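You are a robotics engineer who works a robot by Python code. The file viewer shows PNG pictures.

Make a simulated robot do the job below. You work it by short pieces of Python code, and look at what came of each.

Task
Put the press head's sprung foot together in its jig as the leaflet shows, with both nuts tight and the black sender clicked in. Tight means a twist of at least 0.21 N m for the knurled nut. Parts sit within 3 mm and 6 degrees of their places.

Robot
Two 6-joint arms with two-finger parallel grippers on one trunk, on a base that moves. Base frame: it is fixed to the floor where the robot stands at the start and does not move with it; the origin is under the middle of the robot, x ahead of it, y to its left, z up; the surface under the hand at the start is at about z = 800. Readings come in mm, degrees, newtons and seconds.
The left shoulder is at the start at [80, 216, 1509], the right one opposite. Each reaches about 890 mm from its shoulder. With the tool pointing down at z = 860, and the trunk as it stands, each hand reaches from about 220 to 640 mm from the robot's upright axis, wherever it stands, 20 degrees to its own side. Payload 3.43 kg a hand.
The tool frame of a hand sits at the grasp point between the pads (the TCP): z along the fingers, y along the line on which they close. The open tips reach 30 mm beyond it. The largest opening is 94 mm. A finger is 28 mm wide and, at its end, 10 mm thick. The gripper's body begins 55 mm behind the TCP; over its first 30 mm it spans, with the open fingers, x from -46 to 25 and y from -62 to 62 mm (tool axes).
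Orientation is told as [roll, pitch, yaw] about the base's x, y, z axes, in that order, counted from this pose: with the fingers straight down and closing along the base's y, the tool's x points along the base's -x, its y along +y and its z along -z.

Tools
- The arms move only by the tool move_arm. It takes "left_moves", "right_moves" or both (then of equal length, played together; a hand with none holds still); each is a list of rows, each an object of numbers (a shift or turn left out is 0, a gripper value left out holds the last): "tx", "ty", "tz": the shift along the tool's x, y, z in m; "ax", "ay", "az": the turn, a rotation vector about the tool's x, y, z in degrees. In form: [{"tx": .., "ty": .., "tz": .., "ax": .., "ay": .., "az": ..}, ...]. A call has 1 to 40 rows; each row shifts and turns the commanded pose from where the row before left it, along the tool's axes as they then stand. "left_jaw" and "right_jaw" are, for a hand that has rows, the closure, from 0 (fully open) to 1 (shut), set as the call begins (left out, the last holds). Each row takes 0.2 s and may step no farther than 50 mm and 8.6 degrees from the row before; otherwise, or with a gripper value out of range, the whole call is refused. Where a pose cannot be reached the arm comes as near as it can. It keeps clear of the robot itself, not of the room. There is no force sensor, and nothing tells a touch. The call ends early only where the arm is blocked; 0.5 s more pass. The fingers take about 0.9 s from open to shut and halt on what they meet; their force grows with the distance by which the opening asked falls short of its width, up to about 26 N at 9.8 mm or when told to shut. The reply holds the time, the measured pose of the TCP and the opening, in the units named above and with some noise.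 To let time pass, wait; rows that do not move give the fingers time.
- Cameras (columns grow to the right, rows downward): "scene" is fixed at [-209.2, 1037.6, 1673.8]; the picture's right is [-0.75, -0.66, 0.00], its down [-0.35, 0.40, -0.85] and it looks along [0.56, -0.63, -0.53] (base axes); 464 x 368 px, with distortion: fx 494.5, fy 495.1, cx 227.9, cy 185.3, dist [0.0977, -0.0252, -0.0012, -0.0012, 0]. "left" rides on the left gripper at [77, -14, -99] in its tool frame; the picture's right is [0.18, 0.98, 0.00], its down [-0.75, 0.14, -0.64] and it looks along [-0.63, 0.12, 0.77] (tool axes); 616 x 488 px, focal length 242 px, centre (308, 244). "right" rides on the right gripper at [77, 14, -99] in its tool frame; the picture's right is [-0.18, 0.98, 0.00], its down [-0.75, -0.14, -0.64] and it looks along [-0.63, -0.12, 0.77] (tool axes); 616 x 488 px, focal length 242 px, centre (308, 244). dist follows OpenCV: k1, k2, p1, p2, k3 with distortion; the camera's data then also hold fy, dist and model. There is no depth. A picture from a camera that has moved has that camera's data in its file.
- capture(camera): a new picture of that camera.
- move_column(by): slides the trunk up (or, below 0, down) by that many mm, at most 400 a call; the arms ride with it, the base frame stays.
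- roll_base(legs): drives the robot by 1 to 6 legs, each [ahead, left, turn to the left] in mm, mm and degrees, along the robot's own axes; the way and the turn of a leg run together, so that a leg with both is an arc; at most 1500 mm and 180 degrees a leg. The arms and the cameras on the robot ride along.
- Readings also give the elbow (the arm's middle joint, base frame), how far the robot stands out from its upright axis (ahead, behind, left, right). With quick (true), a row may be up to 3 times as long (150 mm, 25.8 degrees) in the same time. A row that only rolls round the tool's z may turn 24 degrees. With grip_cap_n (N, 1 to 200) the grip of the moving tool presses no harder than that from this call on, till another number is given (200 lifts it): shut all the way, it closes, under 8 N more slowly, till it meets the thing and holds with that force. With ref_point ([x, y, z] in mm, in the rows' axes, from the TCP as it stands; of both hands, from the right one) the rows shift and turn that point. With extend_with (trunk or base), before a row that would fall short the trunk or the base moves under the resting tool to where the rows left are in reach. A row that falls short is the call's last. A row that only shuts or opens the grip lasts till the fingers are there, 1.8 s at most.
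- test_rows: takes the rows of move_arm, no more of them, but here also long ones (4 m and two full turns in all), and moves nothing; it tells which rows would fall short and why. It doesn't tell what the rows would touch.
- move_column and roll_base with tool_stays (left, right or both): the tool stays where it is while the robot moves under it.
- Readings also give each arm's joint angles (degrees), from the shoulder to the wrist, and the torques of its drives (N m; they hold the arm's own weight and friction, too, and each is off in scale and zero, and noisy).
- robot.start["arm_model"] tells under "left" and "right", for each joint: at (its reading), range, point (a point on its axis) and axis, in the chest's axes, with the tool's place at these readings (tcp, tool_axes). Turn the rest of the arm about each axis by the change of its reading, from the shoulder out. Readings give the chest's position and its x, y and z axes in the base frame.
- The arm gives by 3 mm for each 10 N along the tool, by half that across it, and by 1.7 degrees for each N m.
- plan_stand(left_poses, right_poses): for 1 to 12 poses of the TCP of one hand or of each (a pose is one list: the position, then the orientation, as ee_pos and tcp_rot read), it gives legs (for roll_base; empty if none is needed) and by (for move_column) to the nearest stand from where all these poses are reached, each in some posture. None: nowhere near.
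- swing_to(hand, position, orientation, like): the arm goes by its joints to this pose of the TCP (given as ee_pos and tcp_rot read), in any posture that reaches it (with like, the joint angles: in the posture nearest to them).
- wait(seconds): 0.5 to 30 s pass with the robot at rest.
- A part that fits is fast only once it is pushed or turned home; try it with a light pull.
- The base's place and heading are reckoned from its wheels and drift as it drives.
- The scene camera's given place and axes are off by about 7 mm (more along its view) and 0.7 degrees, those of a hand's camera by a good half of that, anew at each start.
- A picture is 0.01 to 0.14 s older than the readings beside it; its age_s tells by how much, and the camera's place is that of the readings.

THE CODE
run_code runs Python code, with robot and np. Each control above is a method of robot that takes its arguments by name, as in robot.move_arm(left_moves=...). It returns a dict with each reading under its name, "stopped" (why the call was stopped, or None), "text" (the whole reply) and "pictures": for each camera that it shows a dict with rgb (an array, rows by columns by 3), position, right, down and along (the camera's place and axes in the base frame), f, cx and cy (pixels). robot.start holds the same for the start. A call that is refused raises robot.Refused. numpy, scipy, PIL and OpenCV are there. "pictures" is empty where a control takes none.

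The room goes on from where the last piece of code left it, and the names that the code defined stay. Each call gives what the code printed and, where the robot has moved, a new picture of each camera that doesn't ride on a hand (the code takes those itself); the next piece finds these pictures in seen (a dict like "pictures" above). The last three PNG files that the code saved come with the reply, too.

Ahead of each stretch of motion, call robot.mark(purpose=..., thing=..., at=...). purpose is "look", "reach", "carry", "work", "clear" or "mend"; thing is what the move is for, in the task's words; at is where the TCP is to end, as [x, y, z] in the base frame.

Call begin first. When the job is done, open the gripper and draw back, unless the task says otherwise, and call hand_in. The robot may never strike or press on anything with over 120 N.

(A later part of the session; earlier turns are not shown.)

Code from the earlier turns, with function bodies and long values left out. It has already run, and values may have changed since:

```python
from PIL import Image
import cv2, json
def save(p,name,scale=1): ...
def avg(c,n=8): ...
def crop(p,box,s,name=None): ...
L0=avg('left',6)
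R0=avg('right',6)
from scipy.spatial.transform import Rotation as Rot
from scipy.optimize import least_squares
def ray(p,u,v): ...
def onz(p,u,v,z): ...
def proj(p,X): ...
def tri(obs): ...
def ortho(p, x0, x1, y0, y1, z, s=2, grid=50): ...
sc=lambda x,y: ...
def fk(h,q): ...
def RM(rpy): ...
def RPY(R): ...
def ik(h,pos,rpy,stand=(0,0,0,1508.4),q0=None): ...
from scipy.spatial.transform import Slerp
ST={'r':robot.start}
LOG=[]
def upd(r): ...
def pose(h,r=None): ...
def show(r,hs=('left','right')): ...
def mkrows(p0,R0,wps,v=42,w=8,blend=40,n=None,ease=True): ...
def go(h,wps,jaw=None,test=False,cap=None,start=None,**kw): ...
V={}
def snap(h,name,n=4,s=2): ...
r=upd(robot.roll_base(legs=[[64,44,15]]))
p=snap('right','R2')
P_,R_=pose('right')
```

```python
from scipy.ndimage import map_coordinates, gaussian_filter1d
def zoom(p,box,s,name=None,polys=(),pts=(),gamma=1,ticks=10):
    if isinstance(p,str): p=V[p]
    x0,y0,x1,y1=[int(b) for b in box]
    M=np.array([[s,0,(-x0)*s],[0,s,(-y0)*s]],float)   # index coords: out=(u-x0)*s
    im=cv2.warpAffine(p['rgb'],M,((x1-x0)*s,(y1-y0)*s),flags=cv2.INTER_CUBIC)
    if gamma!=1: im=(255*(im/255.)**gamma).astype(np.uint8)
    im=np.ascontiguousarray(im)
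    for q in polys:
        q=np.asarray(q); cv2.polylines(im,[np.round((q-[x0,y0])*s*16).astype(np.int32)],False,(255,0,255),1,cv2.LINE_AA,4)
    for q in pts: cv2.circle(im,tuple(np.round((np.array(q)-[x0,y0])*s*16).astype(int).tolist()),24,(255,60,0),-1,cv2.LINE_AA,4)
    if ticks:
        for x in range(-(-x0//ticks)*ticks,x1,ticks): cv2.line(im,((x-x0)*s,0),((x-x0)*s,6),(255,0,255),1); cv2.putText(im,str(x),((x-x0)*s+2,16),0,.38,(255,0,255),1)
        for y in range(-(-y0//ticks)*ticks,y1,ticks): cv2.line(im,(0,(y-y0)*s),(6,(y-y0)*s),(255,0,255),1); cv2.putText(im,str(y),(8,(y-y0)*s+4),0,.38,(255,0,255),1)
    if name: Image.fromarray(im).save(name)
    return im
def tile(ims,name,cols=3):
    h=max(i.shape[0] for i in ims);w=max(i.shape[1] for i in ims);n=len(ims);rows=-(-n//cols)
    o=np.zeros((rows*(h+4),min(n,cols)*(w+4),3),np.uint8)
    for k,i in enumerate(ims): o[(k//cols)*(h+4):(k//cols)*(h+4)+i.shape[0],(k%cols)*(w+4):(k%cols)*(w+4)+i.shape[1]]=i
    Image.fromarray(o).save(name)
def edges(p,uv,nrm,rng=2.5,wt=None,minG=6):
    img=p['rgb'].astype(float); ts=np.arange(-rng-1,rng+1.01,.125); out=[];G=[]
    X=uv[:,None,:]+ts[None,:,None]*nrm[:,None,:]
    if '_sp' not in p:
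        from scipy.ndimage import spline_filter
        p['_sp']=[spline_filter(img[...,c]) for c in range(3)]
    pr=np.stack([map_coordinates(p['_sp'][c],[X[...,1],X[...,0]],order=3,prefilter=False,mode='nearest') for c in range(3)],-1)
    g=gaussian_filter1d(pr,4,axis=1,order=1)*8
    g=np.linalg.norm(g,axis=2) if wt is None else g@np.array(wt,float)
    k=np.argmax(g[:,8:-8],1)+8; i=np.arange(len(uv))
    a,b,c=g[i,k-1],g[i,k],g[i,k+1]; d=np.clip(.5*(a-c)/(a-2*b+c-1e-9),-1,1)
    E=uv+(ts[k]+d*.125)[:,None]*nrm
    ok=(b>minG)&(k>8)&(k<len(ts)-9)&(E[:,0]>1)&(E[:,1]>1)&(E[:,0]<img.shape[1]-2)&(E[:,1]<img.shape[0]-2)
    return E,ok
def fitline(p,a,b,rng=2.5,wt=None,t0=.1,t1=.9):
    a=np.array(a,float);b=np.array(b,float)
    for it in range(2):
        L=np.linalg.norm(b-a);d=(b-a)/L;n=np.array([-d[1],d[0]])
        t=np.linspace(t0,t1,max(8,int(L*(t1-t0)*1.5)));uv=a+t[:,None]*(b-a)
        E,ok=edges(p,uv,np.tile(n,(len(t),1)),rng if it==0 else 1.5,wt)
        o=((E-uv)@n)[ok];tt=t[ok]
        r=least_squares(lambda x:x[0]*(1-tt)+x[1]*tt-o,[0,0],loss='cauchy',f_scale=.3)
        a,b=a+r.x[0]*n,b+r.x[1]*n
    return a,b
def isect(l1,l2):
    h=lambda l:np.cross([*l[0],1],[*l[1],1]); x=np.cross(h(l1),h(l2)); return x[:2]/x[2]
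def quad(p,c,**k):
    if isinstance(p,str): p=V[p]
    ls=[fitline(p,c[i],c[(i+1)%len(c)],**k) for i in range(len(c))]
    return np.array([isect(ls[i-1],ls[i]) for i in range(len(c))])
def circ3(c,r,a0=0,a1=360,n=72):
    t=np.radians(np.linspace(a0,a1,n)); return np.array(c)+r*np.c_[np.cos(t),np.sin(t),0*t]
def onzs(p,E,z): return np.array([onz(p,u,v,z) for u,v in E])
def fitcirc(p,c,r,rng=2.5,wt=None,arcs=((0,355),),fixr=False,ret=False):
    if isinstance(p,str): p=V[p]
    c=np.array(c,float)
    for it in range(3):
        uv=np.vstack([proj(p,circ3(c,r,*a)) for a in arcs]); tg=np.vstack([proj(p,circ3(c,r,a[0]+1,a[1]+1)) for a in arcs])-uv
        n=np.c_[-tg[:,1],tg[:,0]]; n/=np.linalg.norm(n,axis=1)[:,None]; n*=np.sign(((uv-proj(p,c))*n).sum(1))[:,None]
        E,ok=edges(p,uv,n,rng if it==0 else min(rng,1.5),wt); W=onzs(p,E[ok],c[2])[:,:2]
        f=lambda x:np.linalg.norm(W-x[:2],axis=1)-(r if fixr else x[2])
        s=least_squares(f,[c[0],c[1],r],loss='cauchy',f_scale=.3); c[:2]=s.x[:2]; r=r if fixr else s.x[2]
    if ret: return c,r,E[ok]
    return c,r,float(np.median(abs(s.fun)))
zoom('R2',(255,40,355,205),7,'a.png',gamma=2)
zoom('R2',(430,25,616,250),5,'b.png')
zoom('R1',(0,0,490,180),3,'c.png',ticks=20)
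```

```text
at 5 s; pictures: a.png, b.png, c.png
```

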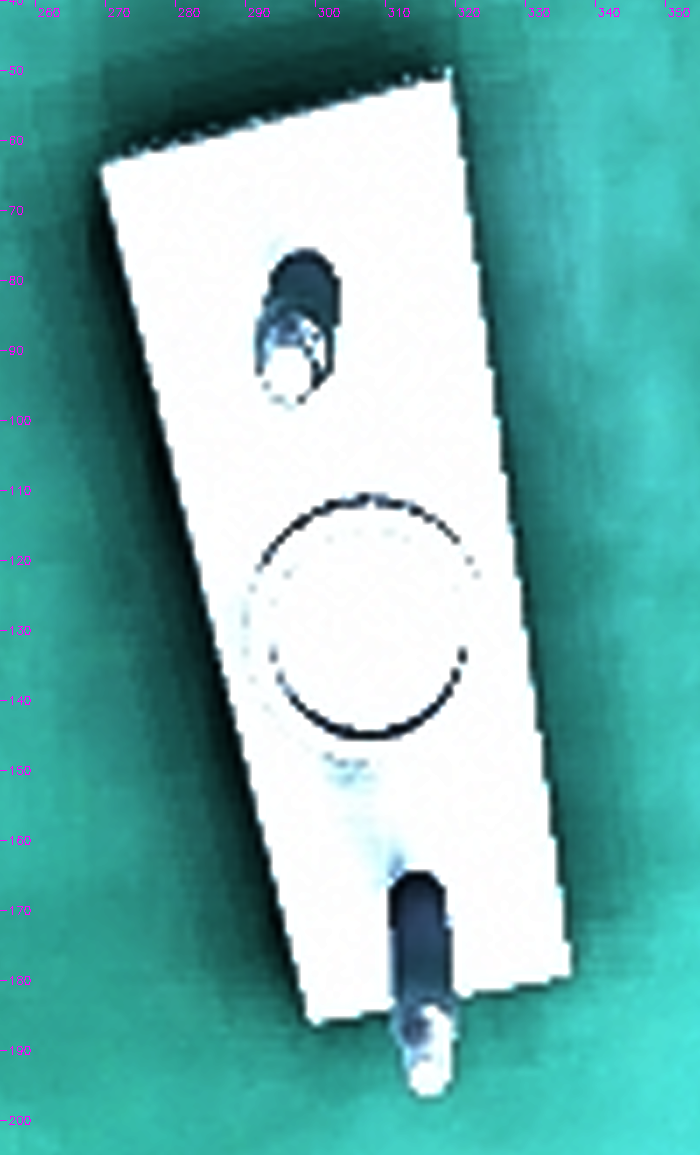

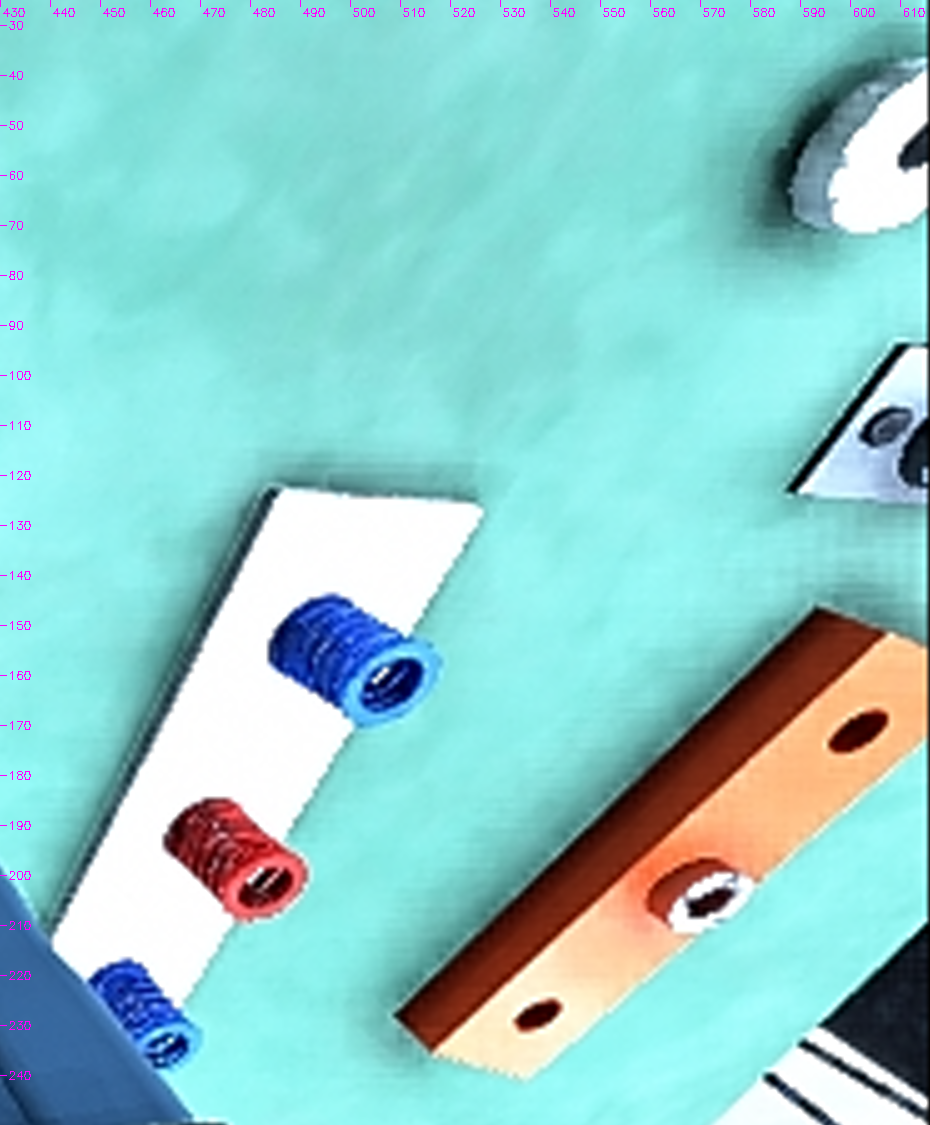

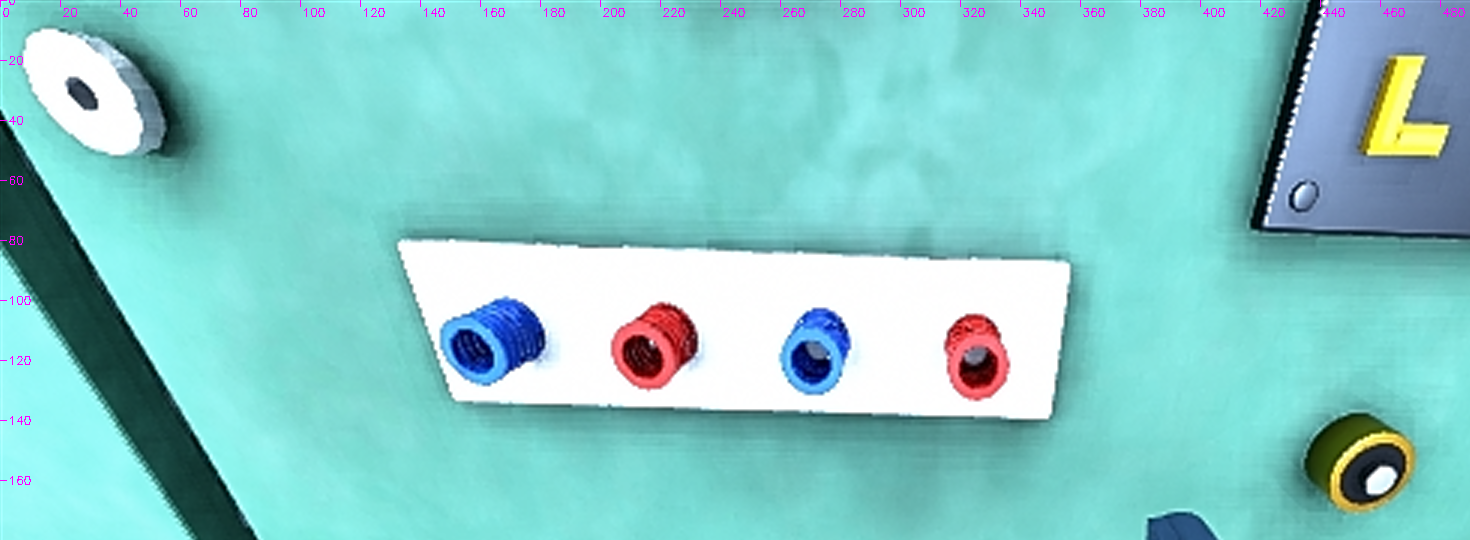

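```python
OBS={}
def ob(v,n,uv,s=.3): OBS[(v,n)]=(np.array(uv,float),s)
def obc(v,n,uv,z,r,s=.3,rng=1.5,**k):
    p=cam(v); c,rr,e=fitcirc(p,onz(p,*uv,z),r,rng=rng,**k); q=proj(p,c)[0]; ob(v,n,q,s); print(v,n,q,'c',c,'r %.2f e %.2f'%(rr,e)); return c,rr
HE={'left':np.zeros(6),'right':np.zeros(6)}; DV={}; PRE=np.zeros(3)
def corr(p,he,dv=None,pre=None):
    R=np.c_[p['right'],p['down'],p['along']]; U,_,Vt=np.linalg.svd(R); R=U@Vt; t=np.array(p['position'],float)
    if dv is not None:
        t=t+dv[:3]; R=Rot.from_rotvec(dv[3:],degrees=True).as_matrix()@R
    t=t+R@he[:3]; R=R@Rot.from_rotvec(he[3:],degrees=True).as_matrix()
    if pre is not None:
        Q=Rot.from_euler('z',pre[2],degrees=True).as_matrix(); t=Q@t+[pre[0],pre[1],0]; R=Q@R
    q=dict(p); q.update(position=t,right=R[:,0],down=R[:,1],along=R[:,2]); return q
def cam(v):
    p=V[v]
    if '_sp' not in p:
        from scipy.ndimage import spline_filter
        p['_sp']=[spline_filter(p['rgb'][...,c].astype(float)) for c in range(3)]
    return corr(p,HE[p['hand']],DV.get(v),PRE if v in('L0','R0') else None)
PT={}; SAMEZ=[]
def ba(sp=.5,sr=.1,verbose=True):
    global PRE
    from collections import Counter
    cnt=Counter(n for v,n in OBS); grp={n for g in SAMEZ for n in g}
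    names=[n for n in cnt if cnt[n]>=2]; obs=[(v,n) for v,n in OBS if n in names]; views=sorted({v for v,n in obs})
    for n in names:
        if n not in PT: PT[n]=tri([(cam(v),*OBS[(v,m)][0]) for v,m in obs if m==n])[0]
    x0=np.r_[HE['left'],HE['right'],PRE,np.concatenate([DV.get(v,np.zeros(6)) for v in views]),np.concatenate([PT[n] for n in names])]
    ni={n:i for i,n in enumerate(names)}; nv=len(views)
    by={v:([ni[n] for w,n in obs if w==v],np.array([OBS[(w,n)][0] for w,n in obs if w==v]),np.array([OBS[(w,n)][1] for w,n in obs if w==v]),[n for w,n in obs if w==v]) for v in views}
    def f(x,det=False):
        he={'left':x[:6],'right':x[6:12]};pre=x[12:15];dv=x[15:15+6*nv].reshape(-1,6);X=x[15+6*nv:].reshape(-1,3);o=[];D={}
        for i,v in enumerate(views):
            c=corr(V[v],he[V[v]['hand']],dv[i],pre if v in('L0','R0') else None)
            e=proj(c,X[by[v][0]])-by[v][1]; D[v]=e; e=(e/by[v][2][:,None]).ravel(); o.append(np.sign(e)*np.sqrt(8*(np.sqrt(1+e*e/4)-1)))
        for g in SAMEZ:
            z=np.array([X[ni[n],2] for n in g if n in ni])
            if len(z)>1:o.append((z-z.mean())/.15)
        o+= [x[:12]/np.tile([3,3,3,.4,.4,.4],2),pre/[3,3,.4],(dv/[sp,sp,sp,sr,sr,sr]).ravel()]
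        return D if det else np.concatenate(o)
    r=least_squares(f,x0,x_scale='jac'); x=r.x; sd=np.sqrt(np.diag(np.linalg.pinv(r.jac.T@r.jac)))
    HE['left'],HE['right'],PRE=x[:6],x[6:12],x[12:15]
    for i,v in enumerate(views): DV[v]=x[15+6*i:21+6*i]
    for n,i in ni.items(): PT[n]=x[15+6*nv+3*i:18+6*nv+3*i]
    print('cost',round(2*r.cost,1),'dof',len(r.fun)-len(x));print('HE L',x[:6],sd[:6]);print('HE R',x[6:12],sd[6:12]);print('pre',PRE)
    D=f(x,True)
    for v in views:
        if verbose: print(v,DV[v],'rms %.2f'%np.sqrt((D[v]**2).mean()),[(n,e.round(1).tolist()) for n,e in zip(by[v][3],D[v]) if np.abs(e).max()>.7])
    if verbose==2:
        for n,i in ni.items(): print(n,PT[n],sd[15+6*nv+3*i:18+6*nv+3*i],cnt[n])
q=quad('R1',[(133,79.5),(357,87.5),(350.5,139.5),(151,133)],wt=None,rng=1.5);print(q)
for n,u in zip(['c_nr','c_nl','c_fl','c_fr'],q): ob('R1',n,u,.4)
q=quad('R0',[(293.5,161.5),(492.5,117),(481,163),(304,198.5)],rng=1.5);print(q)
for n,u in zip(['c_nr','c_nl','c_fl','c_fr'],q): ob('R0',n,u,.4 if n!='c_fl' else .8)
ob('R2','c_fr',(485.5,122.4),.6);ob('R2','c_nr',(527,126),.6)
ob('L0','c_fl',(122.7,68),.6);ob('L0','c_nl',(106.7,6.5),.6)
for v,d in {'R1':{'b2':(158,116),'r2':(214.5,117.7),'b1':(270.5,119.7),'r1':(325.3,122)},'R0':{'b2':(324,187.5),'r2':(370.5,178),'b1':(420.5,167.5),'r1':(473.7,156)},'R2':{'b2':(508.2,161.2),'r2':(483,201.4),'b1':(463.6,233.8)},'L0':{'r1':(57,32.3)}}.items():
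    for n,uv in d.items(): obc(v,n,uv,845,6.3)
for v,d in {'R0':{'hR':(303.3,24.7),'hL':(414.3,22.7)},'R2':{'hR':(601.6,171.2),'hL':(537.6,227.8)}}.items():
    for n,uv in d.items(): obc(v,n,uv,822,6)
for v,n,uv in [('R0','nutR',(226,150.5)),('R1','nutR',(27.5,31)),('L0','nutL',(383,103)),('L1','nutL',(244.5,93.2))]: obc(v,n,uv,816,3.5)
for v,uv in [('R0',(610.7,156)),('R1',(459.7,160)),('L0',(228,100.5)),('L1',(55.5,37))]: obc(v,'cell',uv,836,6,s=.5)
ob('R1','j_fr',(434.6,65),.5);ob('R0','j_fr',(580,77.7),.5)
ob('L0','j_fl',(353.2,27.7),.5)
SAMEZ+=[['c_nr','c_nl','c_fl','c_fr'],['b1','b2'],['r1','r2'],['hR','hL'],['nutL','nutR']]
ba(verbose=2)
```

```text
[[131.42  79.49]
 [357.08  87.5 ]
 [349.9  139.42]
 [151.3  133.6 ]]
[[292.58 161.5 ]
 [493.24 116.5 ]
 [482.12 161.14]
 [302.79 198.38]]
R1 b2 [157.38 117.21] c [ 510.87 -116.64  845.  ] r 6.84 e 0.11
R1 r2 [214.1  118.94] c [508.42 -58.68 845.  ] r 6.79 e 0.07
R1 b1 [270.27 120.66] c [506.    -0.84 845.  ] r 6.93 e 0.11
R1 r1 [325.97 122.38] c [503.59  56.96 845.  ] r 6.82 e 0.14
R0 b2 [323.78 188.59] c [ 506.28 -120.46  845.  ] r 6.67 e 0.11
R0 r2 [370.78 178.59] c [503.55 -62.8  845.  ] r 6.57 e 0.14
R0 b1 [420.44 168.15] c [500.97  -5.29 845.  ] r 6.63 e 0.10
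R0 r1 [473.14 157.04] c [498.37  52.25 845.  ] r 6.55 e 0.15
R2 b2 [508.22 161.99] c [ 520.34 -124.38  845.  ] r 6.76 e 0.10
R2 r2 [483.03 202.47] c [518.45 -67.17 845.  ] r 6.66 e 0.12
R2 b1 [462.6  235.36] c [516.47  -9.17 845.  ] r 7.12 e 0.18
L0 r1 [57.04 32.62] c [507.85  59.69 845.  ] r 6.82 e 0.13
R0 hR [303.17  24.98] c [ 352.74 -116.41  822.  ] r 6.47 e 0.05
R0 hL [414.1   22.91] c [369.77 -16.95 822.  ] r 6.47 e 0.07
R2 hR [601.62 171.34] c [ 365.79 -119.78  822.  ] r 6.10 e 0.13
R2 hL [537.53 228.  ] c [383.77 -21.46 822.  ] r 6.10 e 0.16
R0 nutR [225.83 150.61] c [ 448.15 -233.02  816.  ] r 3.84 e 0.12
R1 nutR [27.21 31.2 ] c [ 451.49 -230.94  816.  ] r 3.94 e 0.12
L0 nutL [382.89 103.02] c [509.14 425.36 816.  ] r 3.81 e 0.05
L1 nutL [244.56  93.41] c [510.57 426.06 816.  ] r 3.66 e 0.07
R0 cell [611.3  154.53] c [529.03 215.61 836.  ] r 5.66 e 0.16
R1 cell [460.17 160.1 ] c [535.27 220.86 836.  ] r 5.57 e 0.11
L0 cell [228.   101.68] c [540.93 230.72 836.  ] r 5.88 e 0.07
L1 cell [56.   37.41] c [542.46 231.16 836.  ] r 5.94 e 0.12
cost 13.5 dof 46
HE L [-0.84 -3.66  0.73  0.14  0.2   0.26] [2.57 2.3  2.29 0.31 0.27 0.25]
HE R [ 0.1   0.57 -3.3  -0.22 -0.05  0.4 ] [1.47 2.07 2.19 0.21 0.18 0.21]
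pre [ 0.77  0.3  -0.08]
L0 [-0.07 -0.08  0.01 -0.01  0.01  0.01] rms 0.18 []
L1 [ 0.    0.05 -0.09  0.03  0.01 -0.01] rms 0.12 []
R0 [ 0.09  0.09 -0.07  0.01 -0.02 -0.03] rms 0.13 []
R1 [-0.09 -0.04  0.19  0.01  0.01  0.01] rms 0.11 []
R2 [ 0.07 -0.02 -0.04  0.01 -0.01 -0.  ] rms 0.13 []
c_nr [ 483.98 -156.75  801.57] [1.87 1.86 3.09] 3
c_nl [475.84  92.91 801.57] [1.6  1.25 3.1 ] 3
c_fl [531.61  94.31 801.59] [1.4 1.1 3.1] 3
c_fr [ 540.6  -154.88  801.59] [1.66 1.73 3.09] 3
b2 [ 511.32 -120.55  839.27] [1.62 1.6  2.95] 3
r2 [509.21 -60.97 839.16] [1.51 1.37 2.96] 3
b1 [507.18  -1.22 839.22] [1.43 1.2  2.96] 3
r1 [505.06  58.4  839.17] [1.42 1.12 2.96] 3
hR [ 352.95 -115.11  817.34] [2.4  2.03 3.15] 2
hL [371.21 -13.26 817.32] [2.18 1.7  3.15] 2
nutR [ 449.52 -235.07  811.93] [2.19 2.4  3.05] 2
nutL [507.22 425.76 811.92] [2.02 2.4  3.05] 2
cell [539.32 229.26 828.91] [1.52 1.37 3.12] 4
j_fr [450.05 167.48 810.79] [1.8  1.87 3.57] 2
at 5 s; pictures: none, as the robot has not moved
```

```python
def nomcam(h):
    s=1 if h=='right' else -1
    a=np.array([-.6306,-s*.1170,.7672]); r=np.array([-s*.1824,.9832,0]); r/=np.linalg.norm(r); a-=r*(a@r); a/=np.linalg.norm(a)
    return dict(position=np.array([77.4,s*14.4,-99.1]),right=r,along=a,down=np.cross(a,r),f=241.9,cx=308.,cy=244.)
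def tcam(h,v=None):
    c=corr(nomcam(h),HE[h])
    if v: c['rgb']=V[v]['rgb']
    return c
ims=[]
for h,v in [('right','R2'),('left','L1')]:
    c=tcam(h)
    pl=[proj(c,[[14,y,-30],[14,y,30],[-14,y,30],[-14,y,-30]]) for y in(-47,47)]+[proj(c,[[14,y,30],[14,y*57/47,30]]) for y in(-47,47)]
    ims+=[zoom(v,(170,165,260,290),6,polys=pl,gamma=.6),zoom(v,(365,165,455,290),6,polys=pl,gamma=.6)]
tile(ims[:2],'a.png',2);tile(ims[2:],'b.png',2)
q=quad('R2',[(269.5,63.5),(319.3,51),(336.7,179),(299,186.3)],rng=1.5,t0=.05,t1=.95);print(q)
for z in (810,814):
    W=onzs(cam('R2'),q,z);print(W,W.mean(0),np.linalg.norm(W-np.roll(W,1,0),axis=1)); d=W[2]+W[3]-W[0]-W[1];print(np.degrees(np.arctan2(d[1],d[0])))
print(tri([(cam('R2'),*q[2]),(cam('L0'),49.0,189.2)]),tri([(cam('R2'),*q[3]),(cam('L0'),73.8,218.2)]),tri([(cam('R2'),316.2,194),(cam('L0'),9,231)]))
```

```text
[[268.9   63.5 ]
 [319.35  50.49]
 [336.66 179.36]
 [299.06 186.32]]
[[ 818.42 -187.51  810.  ]
 [ 764.61 -204.47  810.  ]
 [ 719.3   -60.65  810.  ]
 [ 773.28  -43.72  810.  ]] [ 768.9  -124.09  810.  ] [150.7   56.42 150.79  56.57]
107.45812893355657
[[ 817.93 -187.81  814.  ]
 [ 764.77 -204.57  814.  ]
 [ 720.01  -62.48  814.  ]
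 [ 773.33  -45.76  814.  ]] [ 769.01 -125.16  814.  ] [148.89  55.74 148.98  55.89]
107.45812893355661
(array([720.93, -62.71, 815.43]), [0.8, 0.8]) (array([774.23, -46.25, 816.19]), [1.0, 1.0]) (array([754.04, -75.82, 888.66]), [0.5, 0.5])
at 5 s; pictures: a.png, b.png
```

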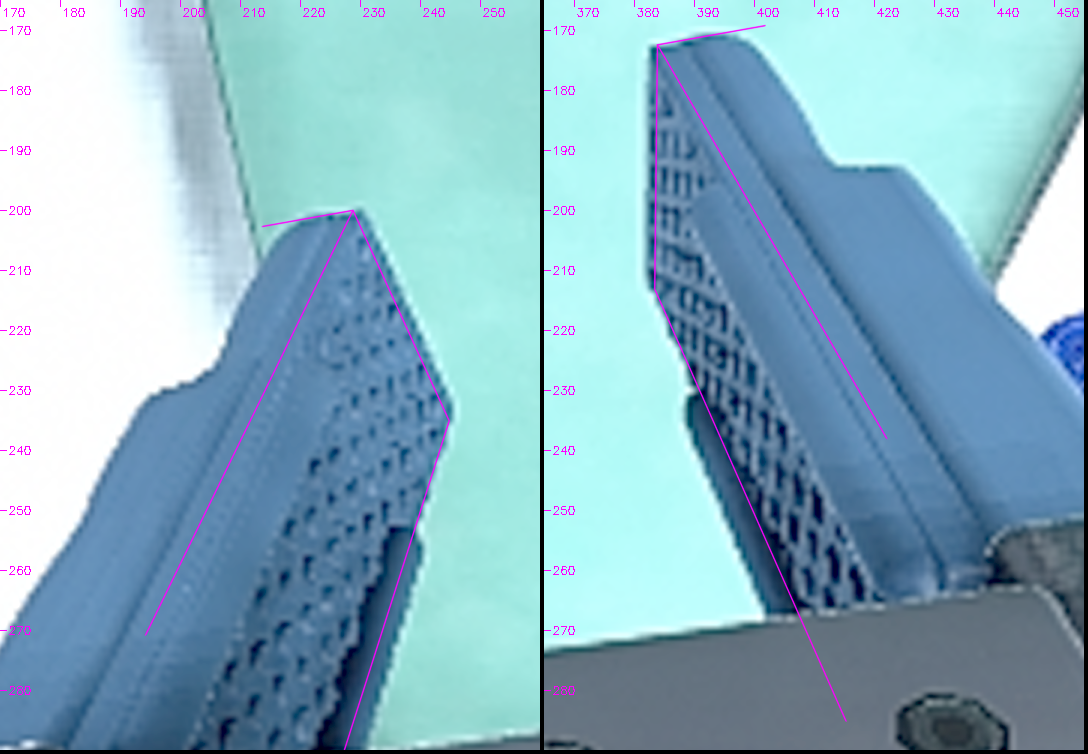

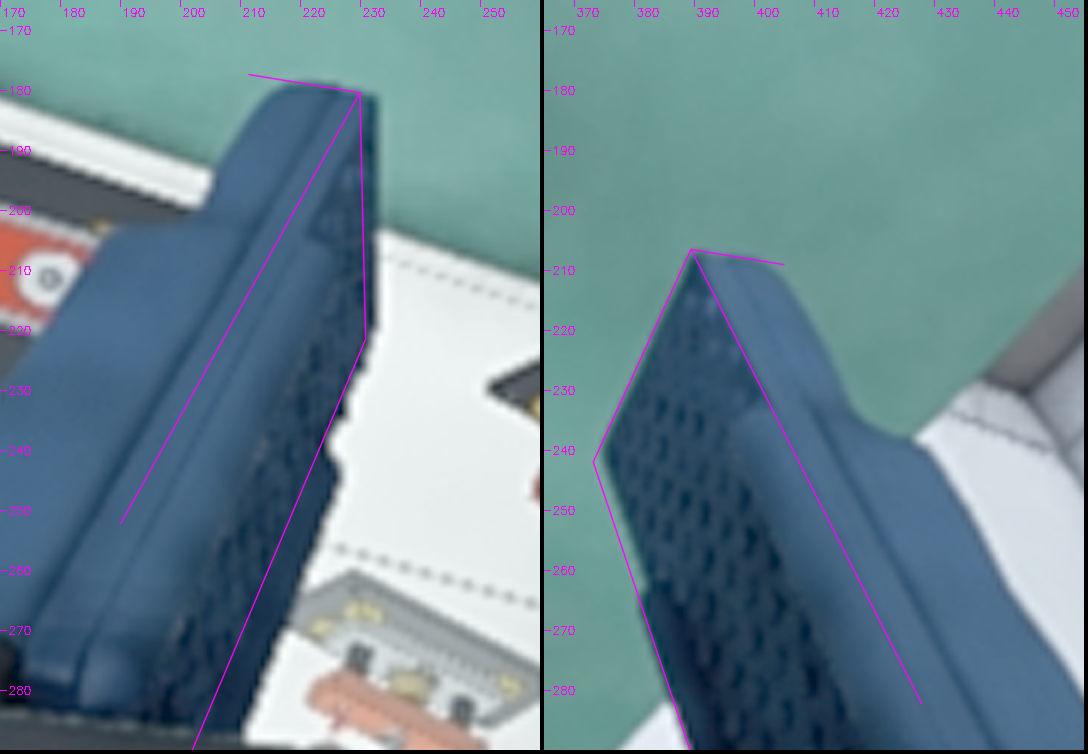

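```python
FING={'right':[(230.2,200),(245.6,233.5),(382.6,172.6),(382.4,212)],'left':[(232.8,181),(233,221),(390.3,207),(375,241)]}
FP=np.array([0.,0,0])
def ba(sp=.5,sr=.1,verbose=True):
    global PRE,FP
    from collections import Counter
    cnt=Counter(n for v,n in OBS)
    names=[n for n in cnt if cnt[n]>=2]; obs=[(v,n) for v,n in OBS if n in names]; views=sorted({v for v,n in obs})
    for n in names:
        if n not in PT: PT[n]=tri([(cam(v),*OBS[(v,m)][0]) for v,m in obs if m==n])[0]
    x0=np.r_[HE['left'],HE['right'],PRE,FP,np.concatenate([DV.get(v,np.zeros(6)) for v in views]),np.concatenate([PT[n] for n in names])]
    ni={n:i for i,n in enumerate(names)}; nv=len(views); K=18
    by={v:([ni[n] for w,n in obs if w==v],np.array([OBS[(w,n)][0] for w,n in obs if w==v]),np.array([OBS[(w,n)][1] for w,n in obs if w==v]),[n for w,n in obs if w==v]) for v in views}
    NC={h:nomcam(h) for h in FING}
    def f(x,det=False):
        he={'left':x[:6],'right':x[6:12]};pre=x[12:15];fp=x[15:18];dv=x[K:K+6*nv].reshape(-1,6);X=x[K+6*nv:].reshape(-1,3);o=[];D={}
        for i,v in enumerate(views):
            c=corr(V[v],he[V[v]['hand']],dv[i],pre if v in('L0','R0') else None)
            e=proj(c,X[by[v][0]])-by[v][1]; D[v]=e; e=(e/by[v][2][:,None]).ravel(); o.append(np.sign(e)*np.sqrt(8*(np.sqrt(1+e*e/4)-1)))
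        for g in SAMEZ:
            z=np.array([X[ni[n],2] for n in g if n in ni])
            if len(z)>1:o.append((z-z.mean())/.15)
        a,b,z=14+fp[0],47+fp[1],30+fp[2]
        for h in FING:
            e=proj(corr(NC[h],he[h]),[[a,-b,z],[-a,-b,z],[a,b,z],[-a,b,z]])-FING[h]; D[h]=e; o.append((e/[.4,.7]).ravel())
        o+= [fp/[1,.3,.5],x[:12]/np.tile([3,3,3,.4,.4,.4],2),pre/[3,3,.4],(dv/[sp,sp,sp,sr,sr,sr]).ravel()]
        return D if det else np.concatenate(o)
    r=least_squares(f,x0,x_scale='jac',max_nfev=15); x=r.x; sd=np.sqrt(np.diag(np.linalg.pinv(r.jac.T@r.jac)))
    HE['left'],HE['right'],PRE,FP=x[:6],x[6:12],x[12:15],x[15:18]
    for i,v in enumerate(views): DV[v]=x[K+6*i:K+6+6*i]
    for n,i in ni.items(): PT[n]=x[K+6*nv+3*i:K+3+6*nv+3*i]
    D=f(x,True)
    print('cost',round(2*r.cost,1),'dof',len(r.fun)-len(x));print('HE L',x[:6],sd[:6]);print('HE R',x[6:12],sd[6:12]);print('pre',PRE,'fp',FP,'fing',abs(D['left']).max().round(2),abs(D['right']).max().round(2))
    for v in views:
        if verbose: print(v,DV[v],'rms %.2f'%np.sqrt((D[v]**2).mean()),[(n,e.round(1).tolist()) for n,e in zip(by[v][3],D[v]) if np.abs(e).max()>.7])
    if verbose==2:
        for n,i in ni.items(): print(n,PT[n],sd[K+6*nv+3*i:K+3+6*nv+3*i],cnt[n])
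for n,u in zip(['p0','p1','p2','p3'],q): ob('R2',n,u,.35)
ob('L0','p2',(49.0,189.4),.6);ob('L0','p3',(74,218.4),.6);SAMEZ.append(['p0','p1','p2','p3'])
ba(verbose=0)
W=onzs(cam('R2'),q,PT['p2'][2]);print(W.mean(0),PT['c_nr'])
robot.mark(purpose='reach',thing='base plate of the press foot',at=[770,-130,901])
r=upd(robot.move_column(by=-140));show(r)
snap('right','R3');snap('left','L2')
```

```text
cost 18.7 dof 66
HE L [-2.02 -3.31  0.17  0.23  0.19  0.34] [0.61 0.74 0.95 0.25 0.21 0.13]
HE R [ 0.02  1.21 -5.2  -0.25 -0.04  0.37] [0.37 0.65 0.97 0.2  0.11 0.13]
pre [ 0.78  0.2  -0.1 ] fp [-0.43 -0.11  0.07] fing 0.26 0.24
[ 769.09 -125.63  816.39] [ 483.47 -157.13  803.12]
t 7.7 stopped None base [55.2, 48.9, 14.7] chest [57.7, 51.7, 1370.9]
  left [499.7, 510.3, 938.3] [-0.1, 0.0, 14.6] w 94.0 q [14.2, 22.5, 0.0, 91.3, 0.0, -113.8, -14.2] tq [-0.61, 9.71, 0.21, 5.93, -0.05, 0.0, 0.13]
  right [769.5, -132.6, 901.2] [-0.2, -0.3, 107.0] w 94.1 q [14.1, 39.9, 0.0, 54.9, 0.2, -94.7, -106.4] tq [0.07, 20.6, -0.34, 7.26, -0.07, 0.18, 0.08]
at 8 s; pictures: scene, R3.png, L2.png
```

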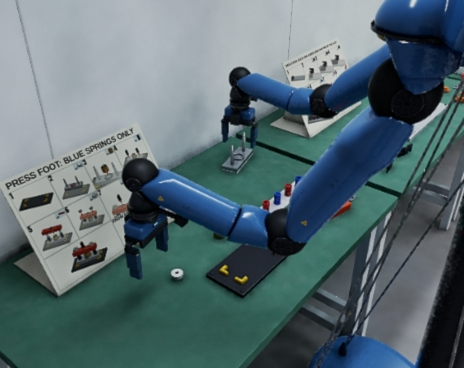

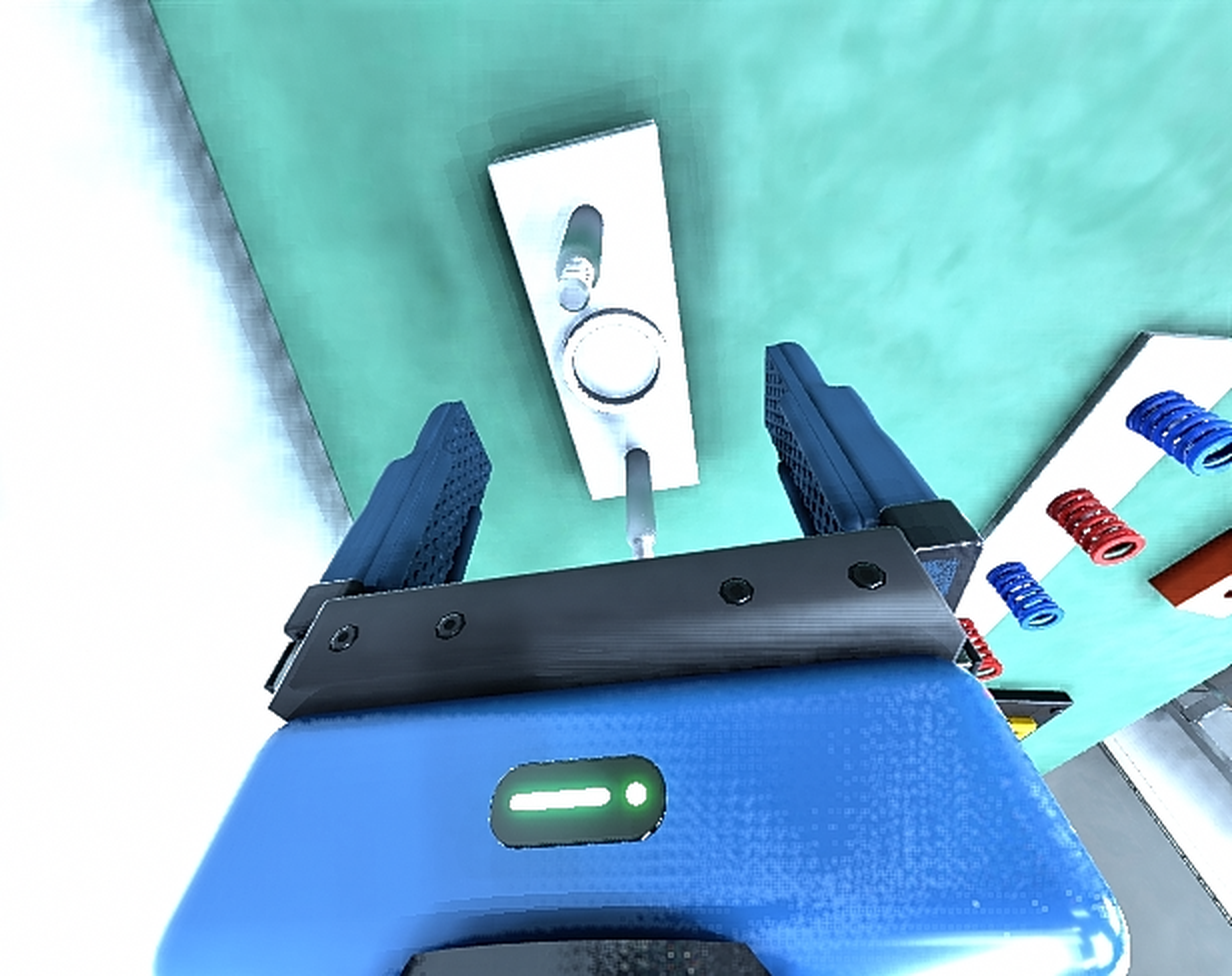

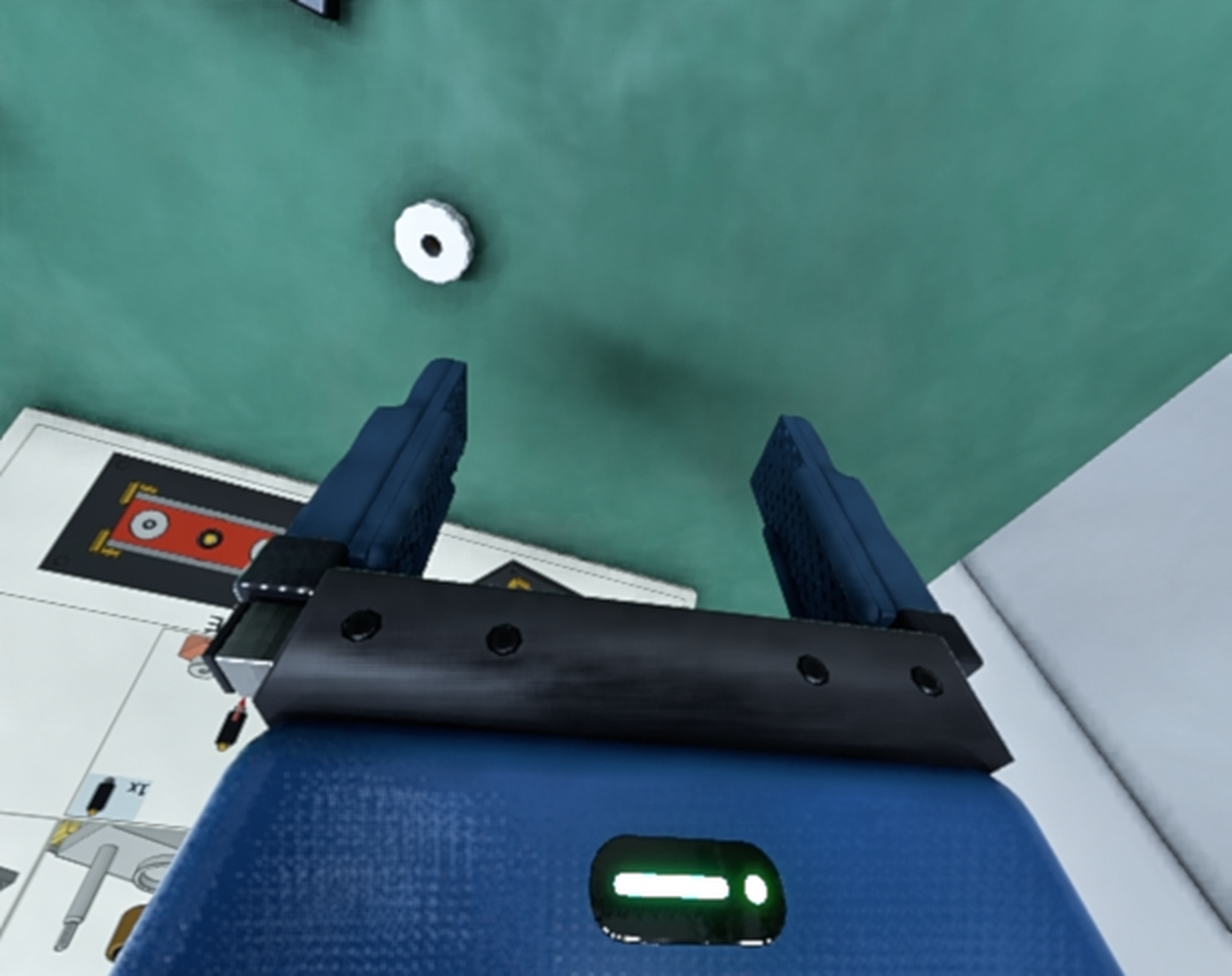

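```python
c=cam('R3')
g=proj(c,onzs(cam('R2'),q,816.4));print(g)
q3=quad('R3',[(244.5,83.3),(327.5,61.5),(349.5,242),(295.7,249.7)],rng=1.5,t0=.05,t1=.95,wt=None);print(q3)
for n,u in zip(['p0','p1','p2','p3'],q3): ob('R3',n,u,.4)
obc('L2','nutL',(215.3,122.3),813,3.9)
for n in ['r2','b1']: obc('R3',n,proj(c,PT[n])[0],PT[n][2],6.9,s=.6)
ob('R3','c_fr',(573.5,166.8),.8)
obc('R3','tip0',(286.7,147),888,3);ob('R2','tip0',(296.2,93.7),.6)
ba(verbose=2)
zoom('R3',(235,50,365,290),5,'a.png',polys=[np.r_[q3,q3[:1]]],gamma=1.6)
W=np.array([PT['p%d'%i] for i in range(4)]);print(W.mean(0),np.linalg.norm(W-np.roll(W,1,0),axis=1)); d=W[2]+W[3]-W[0]-W[1];print(np.degrees(np.arctan2(d[1],d[0])))
```

```text
[[247.02  78.93]
 [332.4   57.37]
 [352.21 239.69]
 [298.26 247.9 ]]
[[243.04  82.29]
 [327.62  61.4 ]
 [349.15 241.44]
 [295.63 249.68]]
L2 nutL [215.26 122.5 ] c [507.6  425.14 813.  ] r 4.21 e 0.09
R3 r2 [563.84 273.11] c [508.63 -62.12 840.69] r 6.81 e 0.56
R3 b1 [525.08 307.14] c [507.84  -4.63 840.73] r 6.63 e 0.48
R3 tip0 [286.07 149.03] c [ 787.05 -171.41  888.  ] r 3.24 e 0.11
cost 84.8 dof 83
HE L [-1.93 -3.57  0.24  0.13  0.16  0.32] [0.51 0.68 0.93 0.22 0.17 0.12]
HE R [-0.08  0.99 -4.96 -0.32 -0.    0.4 ] [0.35 0.61 0.95 0.17 0.1  0.12]
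pre [ 1.35  0.2  -0.02] fp [-0.44 -0.16  0.06] fing 0.3 0.22
L0 [-0.06 -0.    0.01 -0.    0.01  0.01] rms 0.16 []
L1 [ 0.07  0.14 -0.05  0.05 -0.01 -0.  ] rms 0.08 []
L2 [-0.13 -0.11 -0.02 -0.02  0.02 -0.01] rms 0.03 []
R0 [ 0.1   0.01 -0.27 -0.01 -0.   -0.03] rms 0.15 []
R1 [ 0.11  0.04  0.05  0.03 -0.02  0.09] rms 0.16 []
R2 [ 0.78  0.38  0.32  0.12 -0.12  0.09] rms 0.22 []
R3 [-0.87 -0.45 -0.04 -0.11  0.12 -0.14] rms 1.28 [('r2', [-2.8, 0.6]), ('b1', [-2.4, 1.6]), ('c_fr', [2.6, -1.7])]
c_nr [ 484.54 -156.36  803.  ] [0.85 0.79 1.05] 3
c_nl [475.96  93.24 803.02] [0.68 0.69 1.05] 3
c_fl [531.69  94.66 803.03] [0.71 0.67 1.05] 3
c_fr [ 541.33 -153.99  803.01] [0.85 0.73 1.05] 4
b2 [ 511.75 -120.15  840.82] [0.71 0.65 1.01] 3
r2 [509.4  -60.68 840.83] [0.65 0.6  1.01] 4
b1 [507.26  -0.95 840.82] [0.6  0.57 1.02] 4
r1 [505.14  58.79 840.81] [0.59 0.58 1.01] 3
hR [ 353.39 -114.95  818.87] [0.89 0.81 1.27] 2
hL [371.45 -13.09 818.87] [0.79 0.76 1.27] 2
nutR [ 450.2  -234.8   813.11] [0.95 1.06 1.26] 2
nutL [507.48 425.02 813.11] [0.85 0.6  1.26] 3
cell [539.06 229.38 830.94] [0.72 0.66 1.17] 4
j_fr [450.   167.73 812.39] [0.79 1.4  2.1 ] 2
p0 [ 819.06 -186.99  817.24] [0.61 0.67 1.39] 2
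p1 [ 766.21 -203.47  817.24] [0.55 0.66 1.39] 2
p2 [721.66 -61.92 817.23] [0.57 0.79 1.39] 3
p3 [774.76 -45.32 817.25] [0.55 0.86 1.39] 3
tip0 [ 785.72 -173.99  893.38] [0.49 1.07 2.96] 2
[ 770.42 -124.42  817.24] [148.44  55.36 148.4   55.63]
107.41774995913869
at 8 s; pictures: a.png
```

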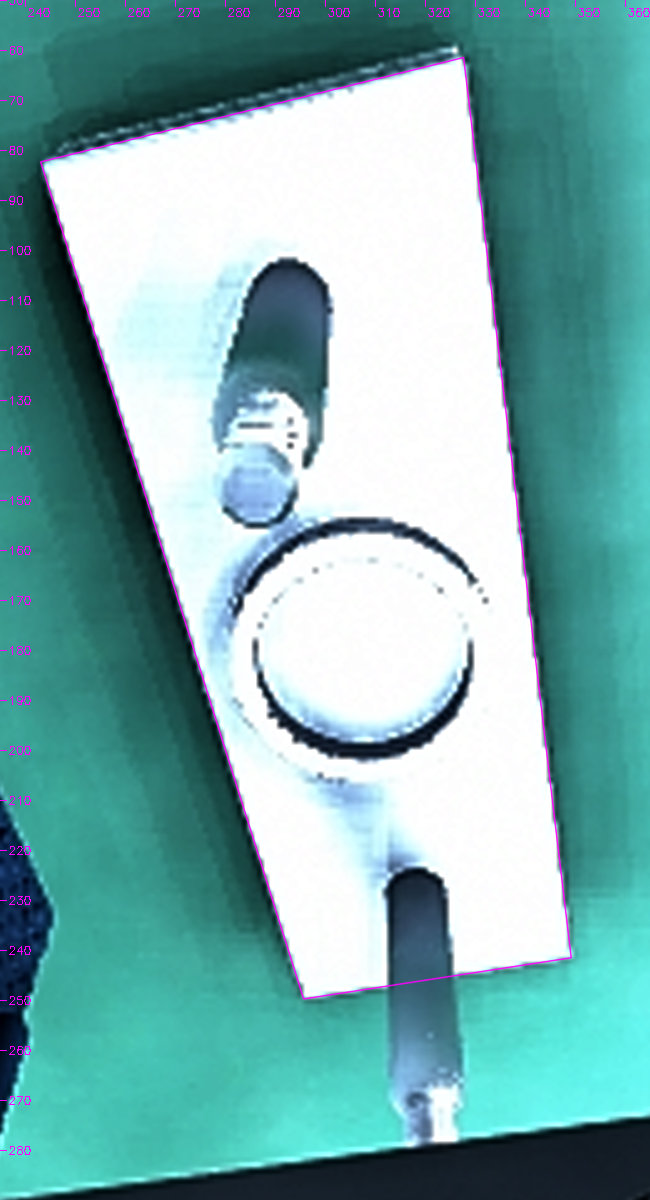

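```python
def tcp_of(v,corrected=False):
    p=V[v];h=p['hand'];n=tcam(h) if corrected else nomcam(h);c=cam(v) if corrected else p
    Rc=np.c_[c['right'],c['down'],c['along']];Rn=np.c_[n['right'],n['down'],n['along']]
    U,_,Vt=np.linalg.svd(Rc@Rn.T);R=U@Vt;return c['position']-R@n['position'],R
for v in V:
    P_,R_=tcp_of(v);h=V[v]['hand'];rd=V[v].get('read') or robot.start;print(v,P_,RPY(R_),rd[h+'_ee_pos'],rd[h+'_tcp_rot'],V[v]['age_s'])
del OBS[('R3','r2')],OBS[('R3','b1')]
ba(sp=.8,sr=.12)
zoom('R3',(470,150,616,380),5,'a.png',polys=[proj(cam('R3'),circ3(PT[n],6.9)) for n in['b1','b2','r2']],pts=proj(cam('R3'),[PT['c_fr']]))
W=np.array([PT['p%d'%i] for i in range(4)]);print(W.mean(0),np.linalg.norm(W-np.roll(W,1,0),axis=1))
P_,R_=tcp_of('R3',True);print(P_,RPY(R_));print((W-P_)@R_,(W.mean(0)-P_)@R_,(PT['tip0']-P_)@R_,PT['tip0'],PT['c_nr'])
```

```text
L0 [ 544.    332.67 1079.2 ] [-0.14 -0.02  0.15] [543.8, 333.7, 1078.6] [0.0, 0.1, 0.0] 0.036
R0 [ 442.44 -128.6  1020.63] [-0.   -0.02  0.  ] [442.8, -128.9, 1020.3] [0.0, 0.0, 0.0] 0.026
L1 [ 500.97  512.09 1078.84] [-0.1   0.02 14.78] [500.1, 512.4, 1078.0] [-0.2, 0.1, 14.6] 0.035
R1 [ 519.1    39.5  1020.34] [-0.08 -0.01 14.5 ] [519.4, 39.8, 1020.0] [-0.1, 0.0, 14.6] 0.024
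R2 [ 769.26 -132.48 1040.48] [ -0.22  -0.16 106.9 ] [769.7, -130.9, 1041.4] [-0.3, -0.2, 107.0] 0.023
R3 [ 772.32 -131.36  901.56] [ -0.22  -0.29 106.88] [769.5, -132.6, 901.2] [-0.2, -0.3, 107.0] 0.04
L2 [500.35 509.91 941.5 ] [ 0.01  0.08 14.74] [499.7, 510.3, 938.3] [-0.1, 0.0, 14.6] 0.051
cost 28.0 dof 79
HE L [-1.97 -3.49  0.19  0.16  0.17  0.32] [0.56 0.73 0.95 0.24 0.19 0.13]
HE R [-0.27  0.98 -5.18 -0.34  0.08  0.31] [0.41 0.65 0.97 0.19 0.13 0.13]
pre [ 1.38  0.37 -0.05] fp [-0.42 -0.13  0.06] fing 0.29 0.34
L0 [-0.11  0.03 -0.14  0.01  0.02  0.01] rms 0.19 []
L1 [ 0.13  0.2  -0.09  0.04 -0.02 -0.02] rms 0.10 []
L2 [-0.17 -0.15 -0.03 -0.01  0.02 -0.01] rms 0.02 []
R0 [ 0.21 -0.01 -0.24 -0.   -0.02 -0.05] rms 0.15 []
R1 [ 0.14  0.26  0.22  0.03 -0.01  0.04] rms 0.11 []
R2 [ 0.83  0.57  0.15  0.09 -0.09 -0.02] rms 0.10 []
R3 [-1.03 -0.9   0.14 -0.08  0.1   0.07] rms 0.19 []
[ 770.18 -124.51  816.98] [148.82  55.51 148.85  55.74]
[ 771.02 -132.4   901.61] [ -0.1   -0.25 106.95]
[[ 66.69 -29.98  84.39]
 [ 67.28  25.53  84.29]
 [-81.56  27.37  84.95]
 [-82.12 -28.36  85.02]] [-7.43 -1.36 84.67] [43.89 -1.95  9.55] [ 785.68 -173.77  891.87] [ 484.75 -156.44  803.11]
at 8 s; pictures: a.png
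```

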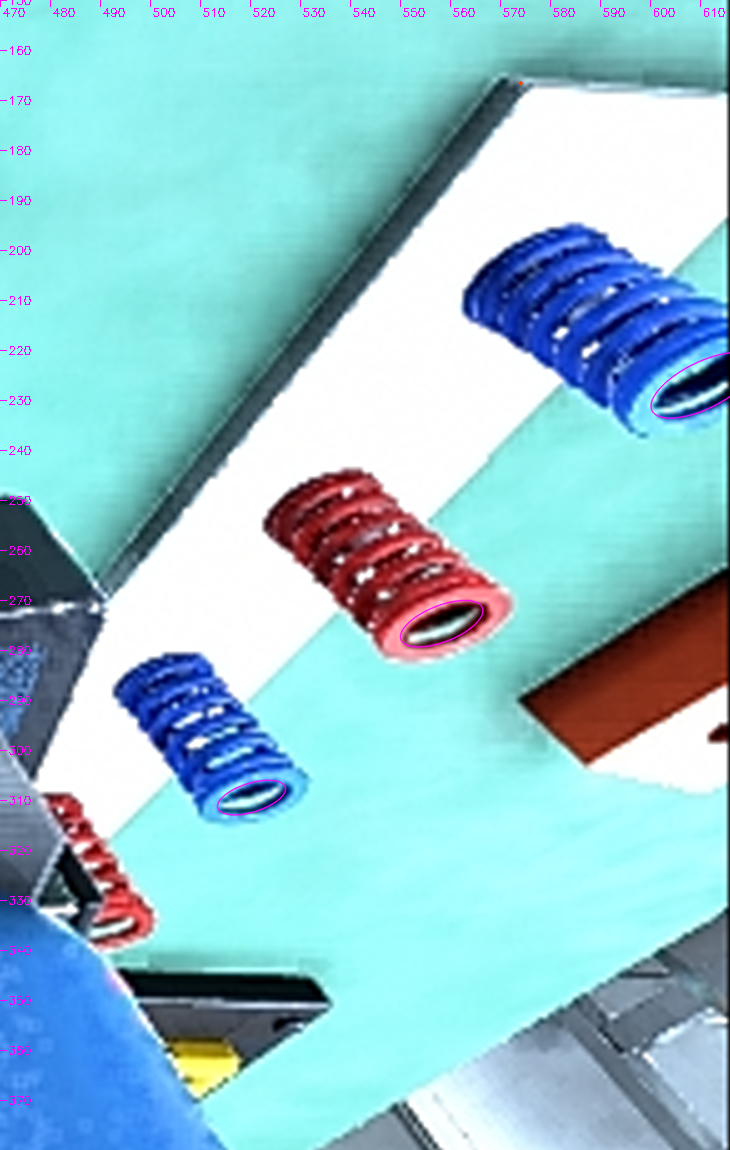

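```python
import time
def snap(h,name,n=3,s=2):
    prev=None
    for i in range(12):
        p=robot.capture(camera=h)['pictures'][h]
        key=np.r_[p['position'],p['along'],p['right']]
        if prev is not None and np.allclose(key,prev,atol=1e-6): break
        prev=key
    p=avg(h,n); p['hand']=h; p['read']=LOG[-1] if LOG else None; V[name]=p; DV.pop(name,None); p['settle']=i
    if s: save(p,name+'.png',s)
    return p
snap('right','R3b',s=0);snap('left','L2b',s=0)
for v in ['R3','R3b','L2','L2b']:
    P_,R_=tcp_of(v);print(v,P_,RPY(R_),V[v].get('settle'))
print(quad('R3b',q3,rng=1.5,t0=.05,t1=.95)-q3)
```

```text
R3 [ 772.32 -131.36  901.56] [ -0.22  -0.29 106.88] None
R3b [ 772.32 -131.36  901.56] [ -0.22  -0.29 106.88] 1
L2 [500.35 509.91 941.5 ] [ 0.01  0.08 14.74] None
L2b [500.35 509.91 941.5 ] [ 0.01  0.08 14.74] 1
[[ 0.04  0.01]
 [-0.02  0.09]
 [-0.02 -0.02]
 [ 0.04 -0.03]]
at 8 s; pictures: none, as the robot has not moved
```

```python
del V['R3b'],V['L2b']
def grip(h,jaw,cap=None,n=1):
    a={h+'_moves':[{}]*n,h+'_jaw':jaw}
    if cap is not None:a['grip_cap_n']=cap
    r=upd(robot.move_arm(**a)); show(r,(h,)); return r
def J(w): return float(np.clip(1-w/94,0,1))
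st=tcp_of('R3',True); Rg=RM([0,0,107.45]); tg=W.mean(0)+Rg[:,0]*5; tg[2]=834.3
robot.mark(purpose='reach',thing='base plate of the press foot',at=tg.tolist())
go('right',[(tg+[0,0,25],Rg),(tg,Rg)],start=st,jaw=J(78),v=22)
p=snap('right','R4',s=0);P_,R_=tcp_of('R4');print(P_,RPY(R_))
zoom('R4',(150,30,470,330),4,'a.png',polys=[proj(cam('R4'),np.r_[W,W[:1]])],ticks=20)
```

```text
t 9.1 stopped None base [55.2, 48.9, 14.7] chest [58.1, 51.8, 1370.9]
  right [770.7, -127.8, 834.0] [0.0, 0.2, 107.5] w 77.8 q [13.5, 43.4, 0.0, 36.2, -0.2, -79.5, -106.4] tq [-0.02, 20.34, -0.13, 7.01, -0.02, -0.07, 0.0]
[ 771.72 -128.72  832.54] [ -0.05   0.13 107.41]
at 9 s; pictures: scene, a.png
```

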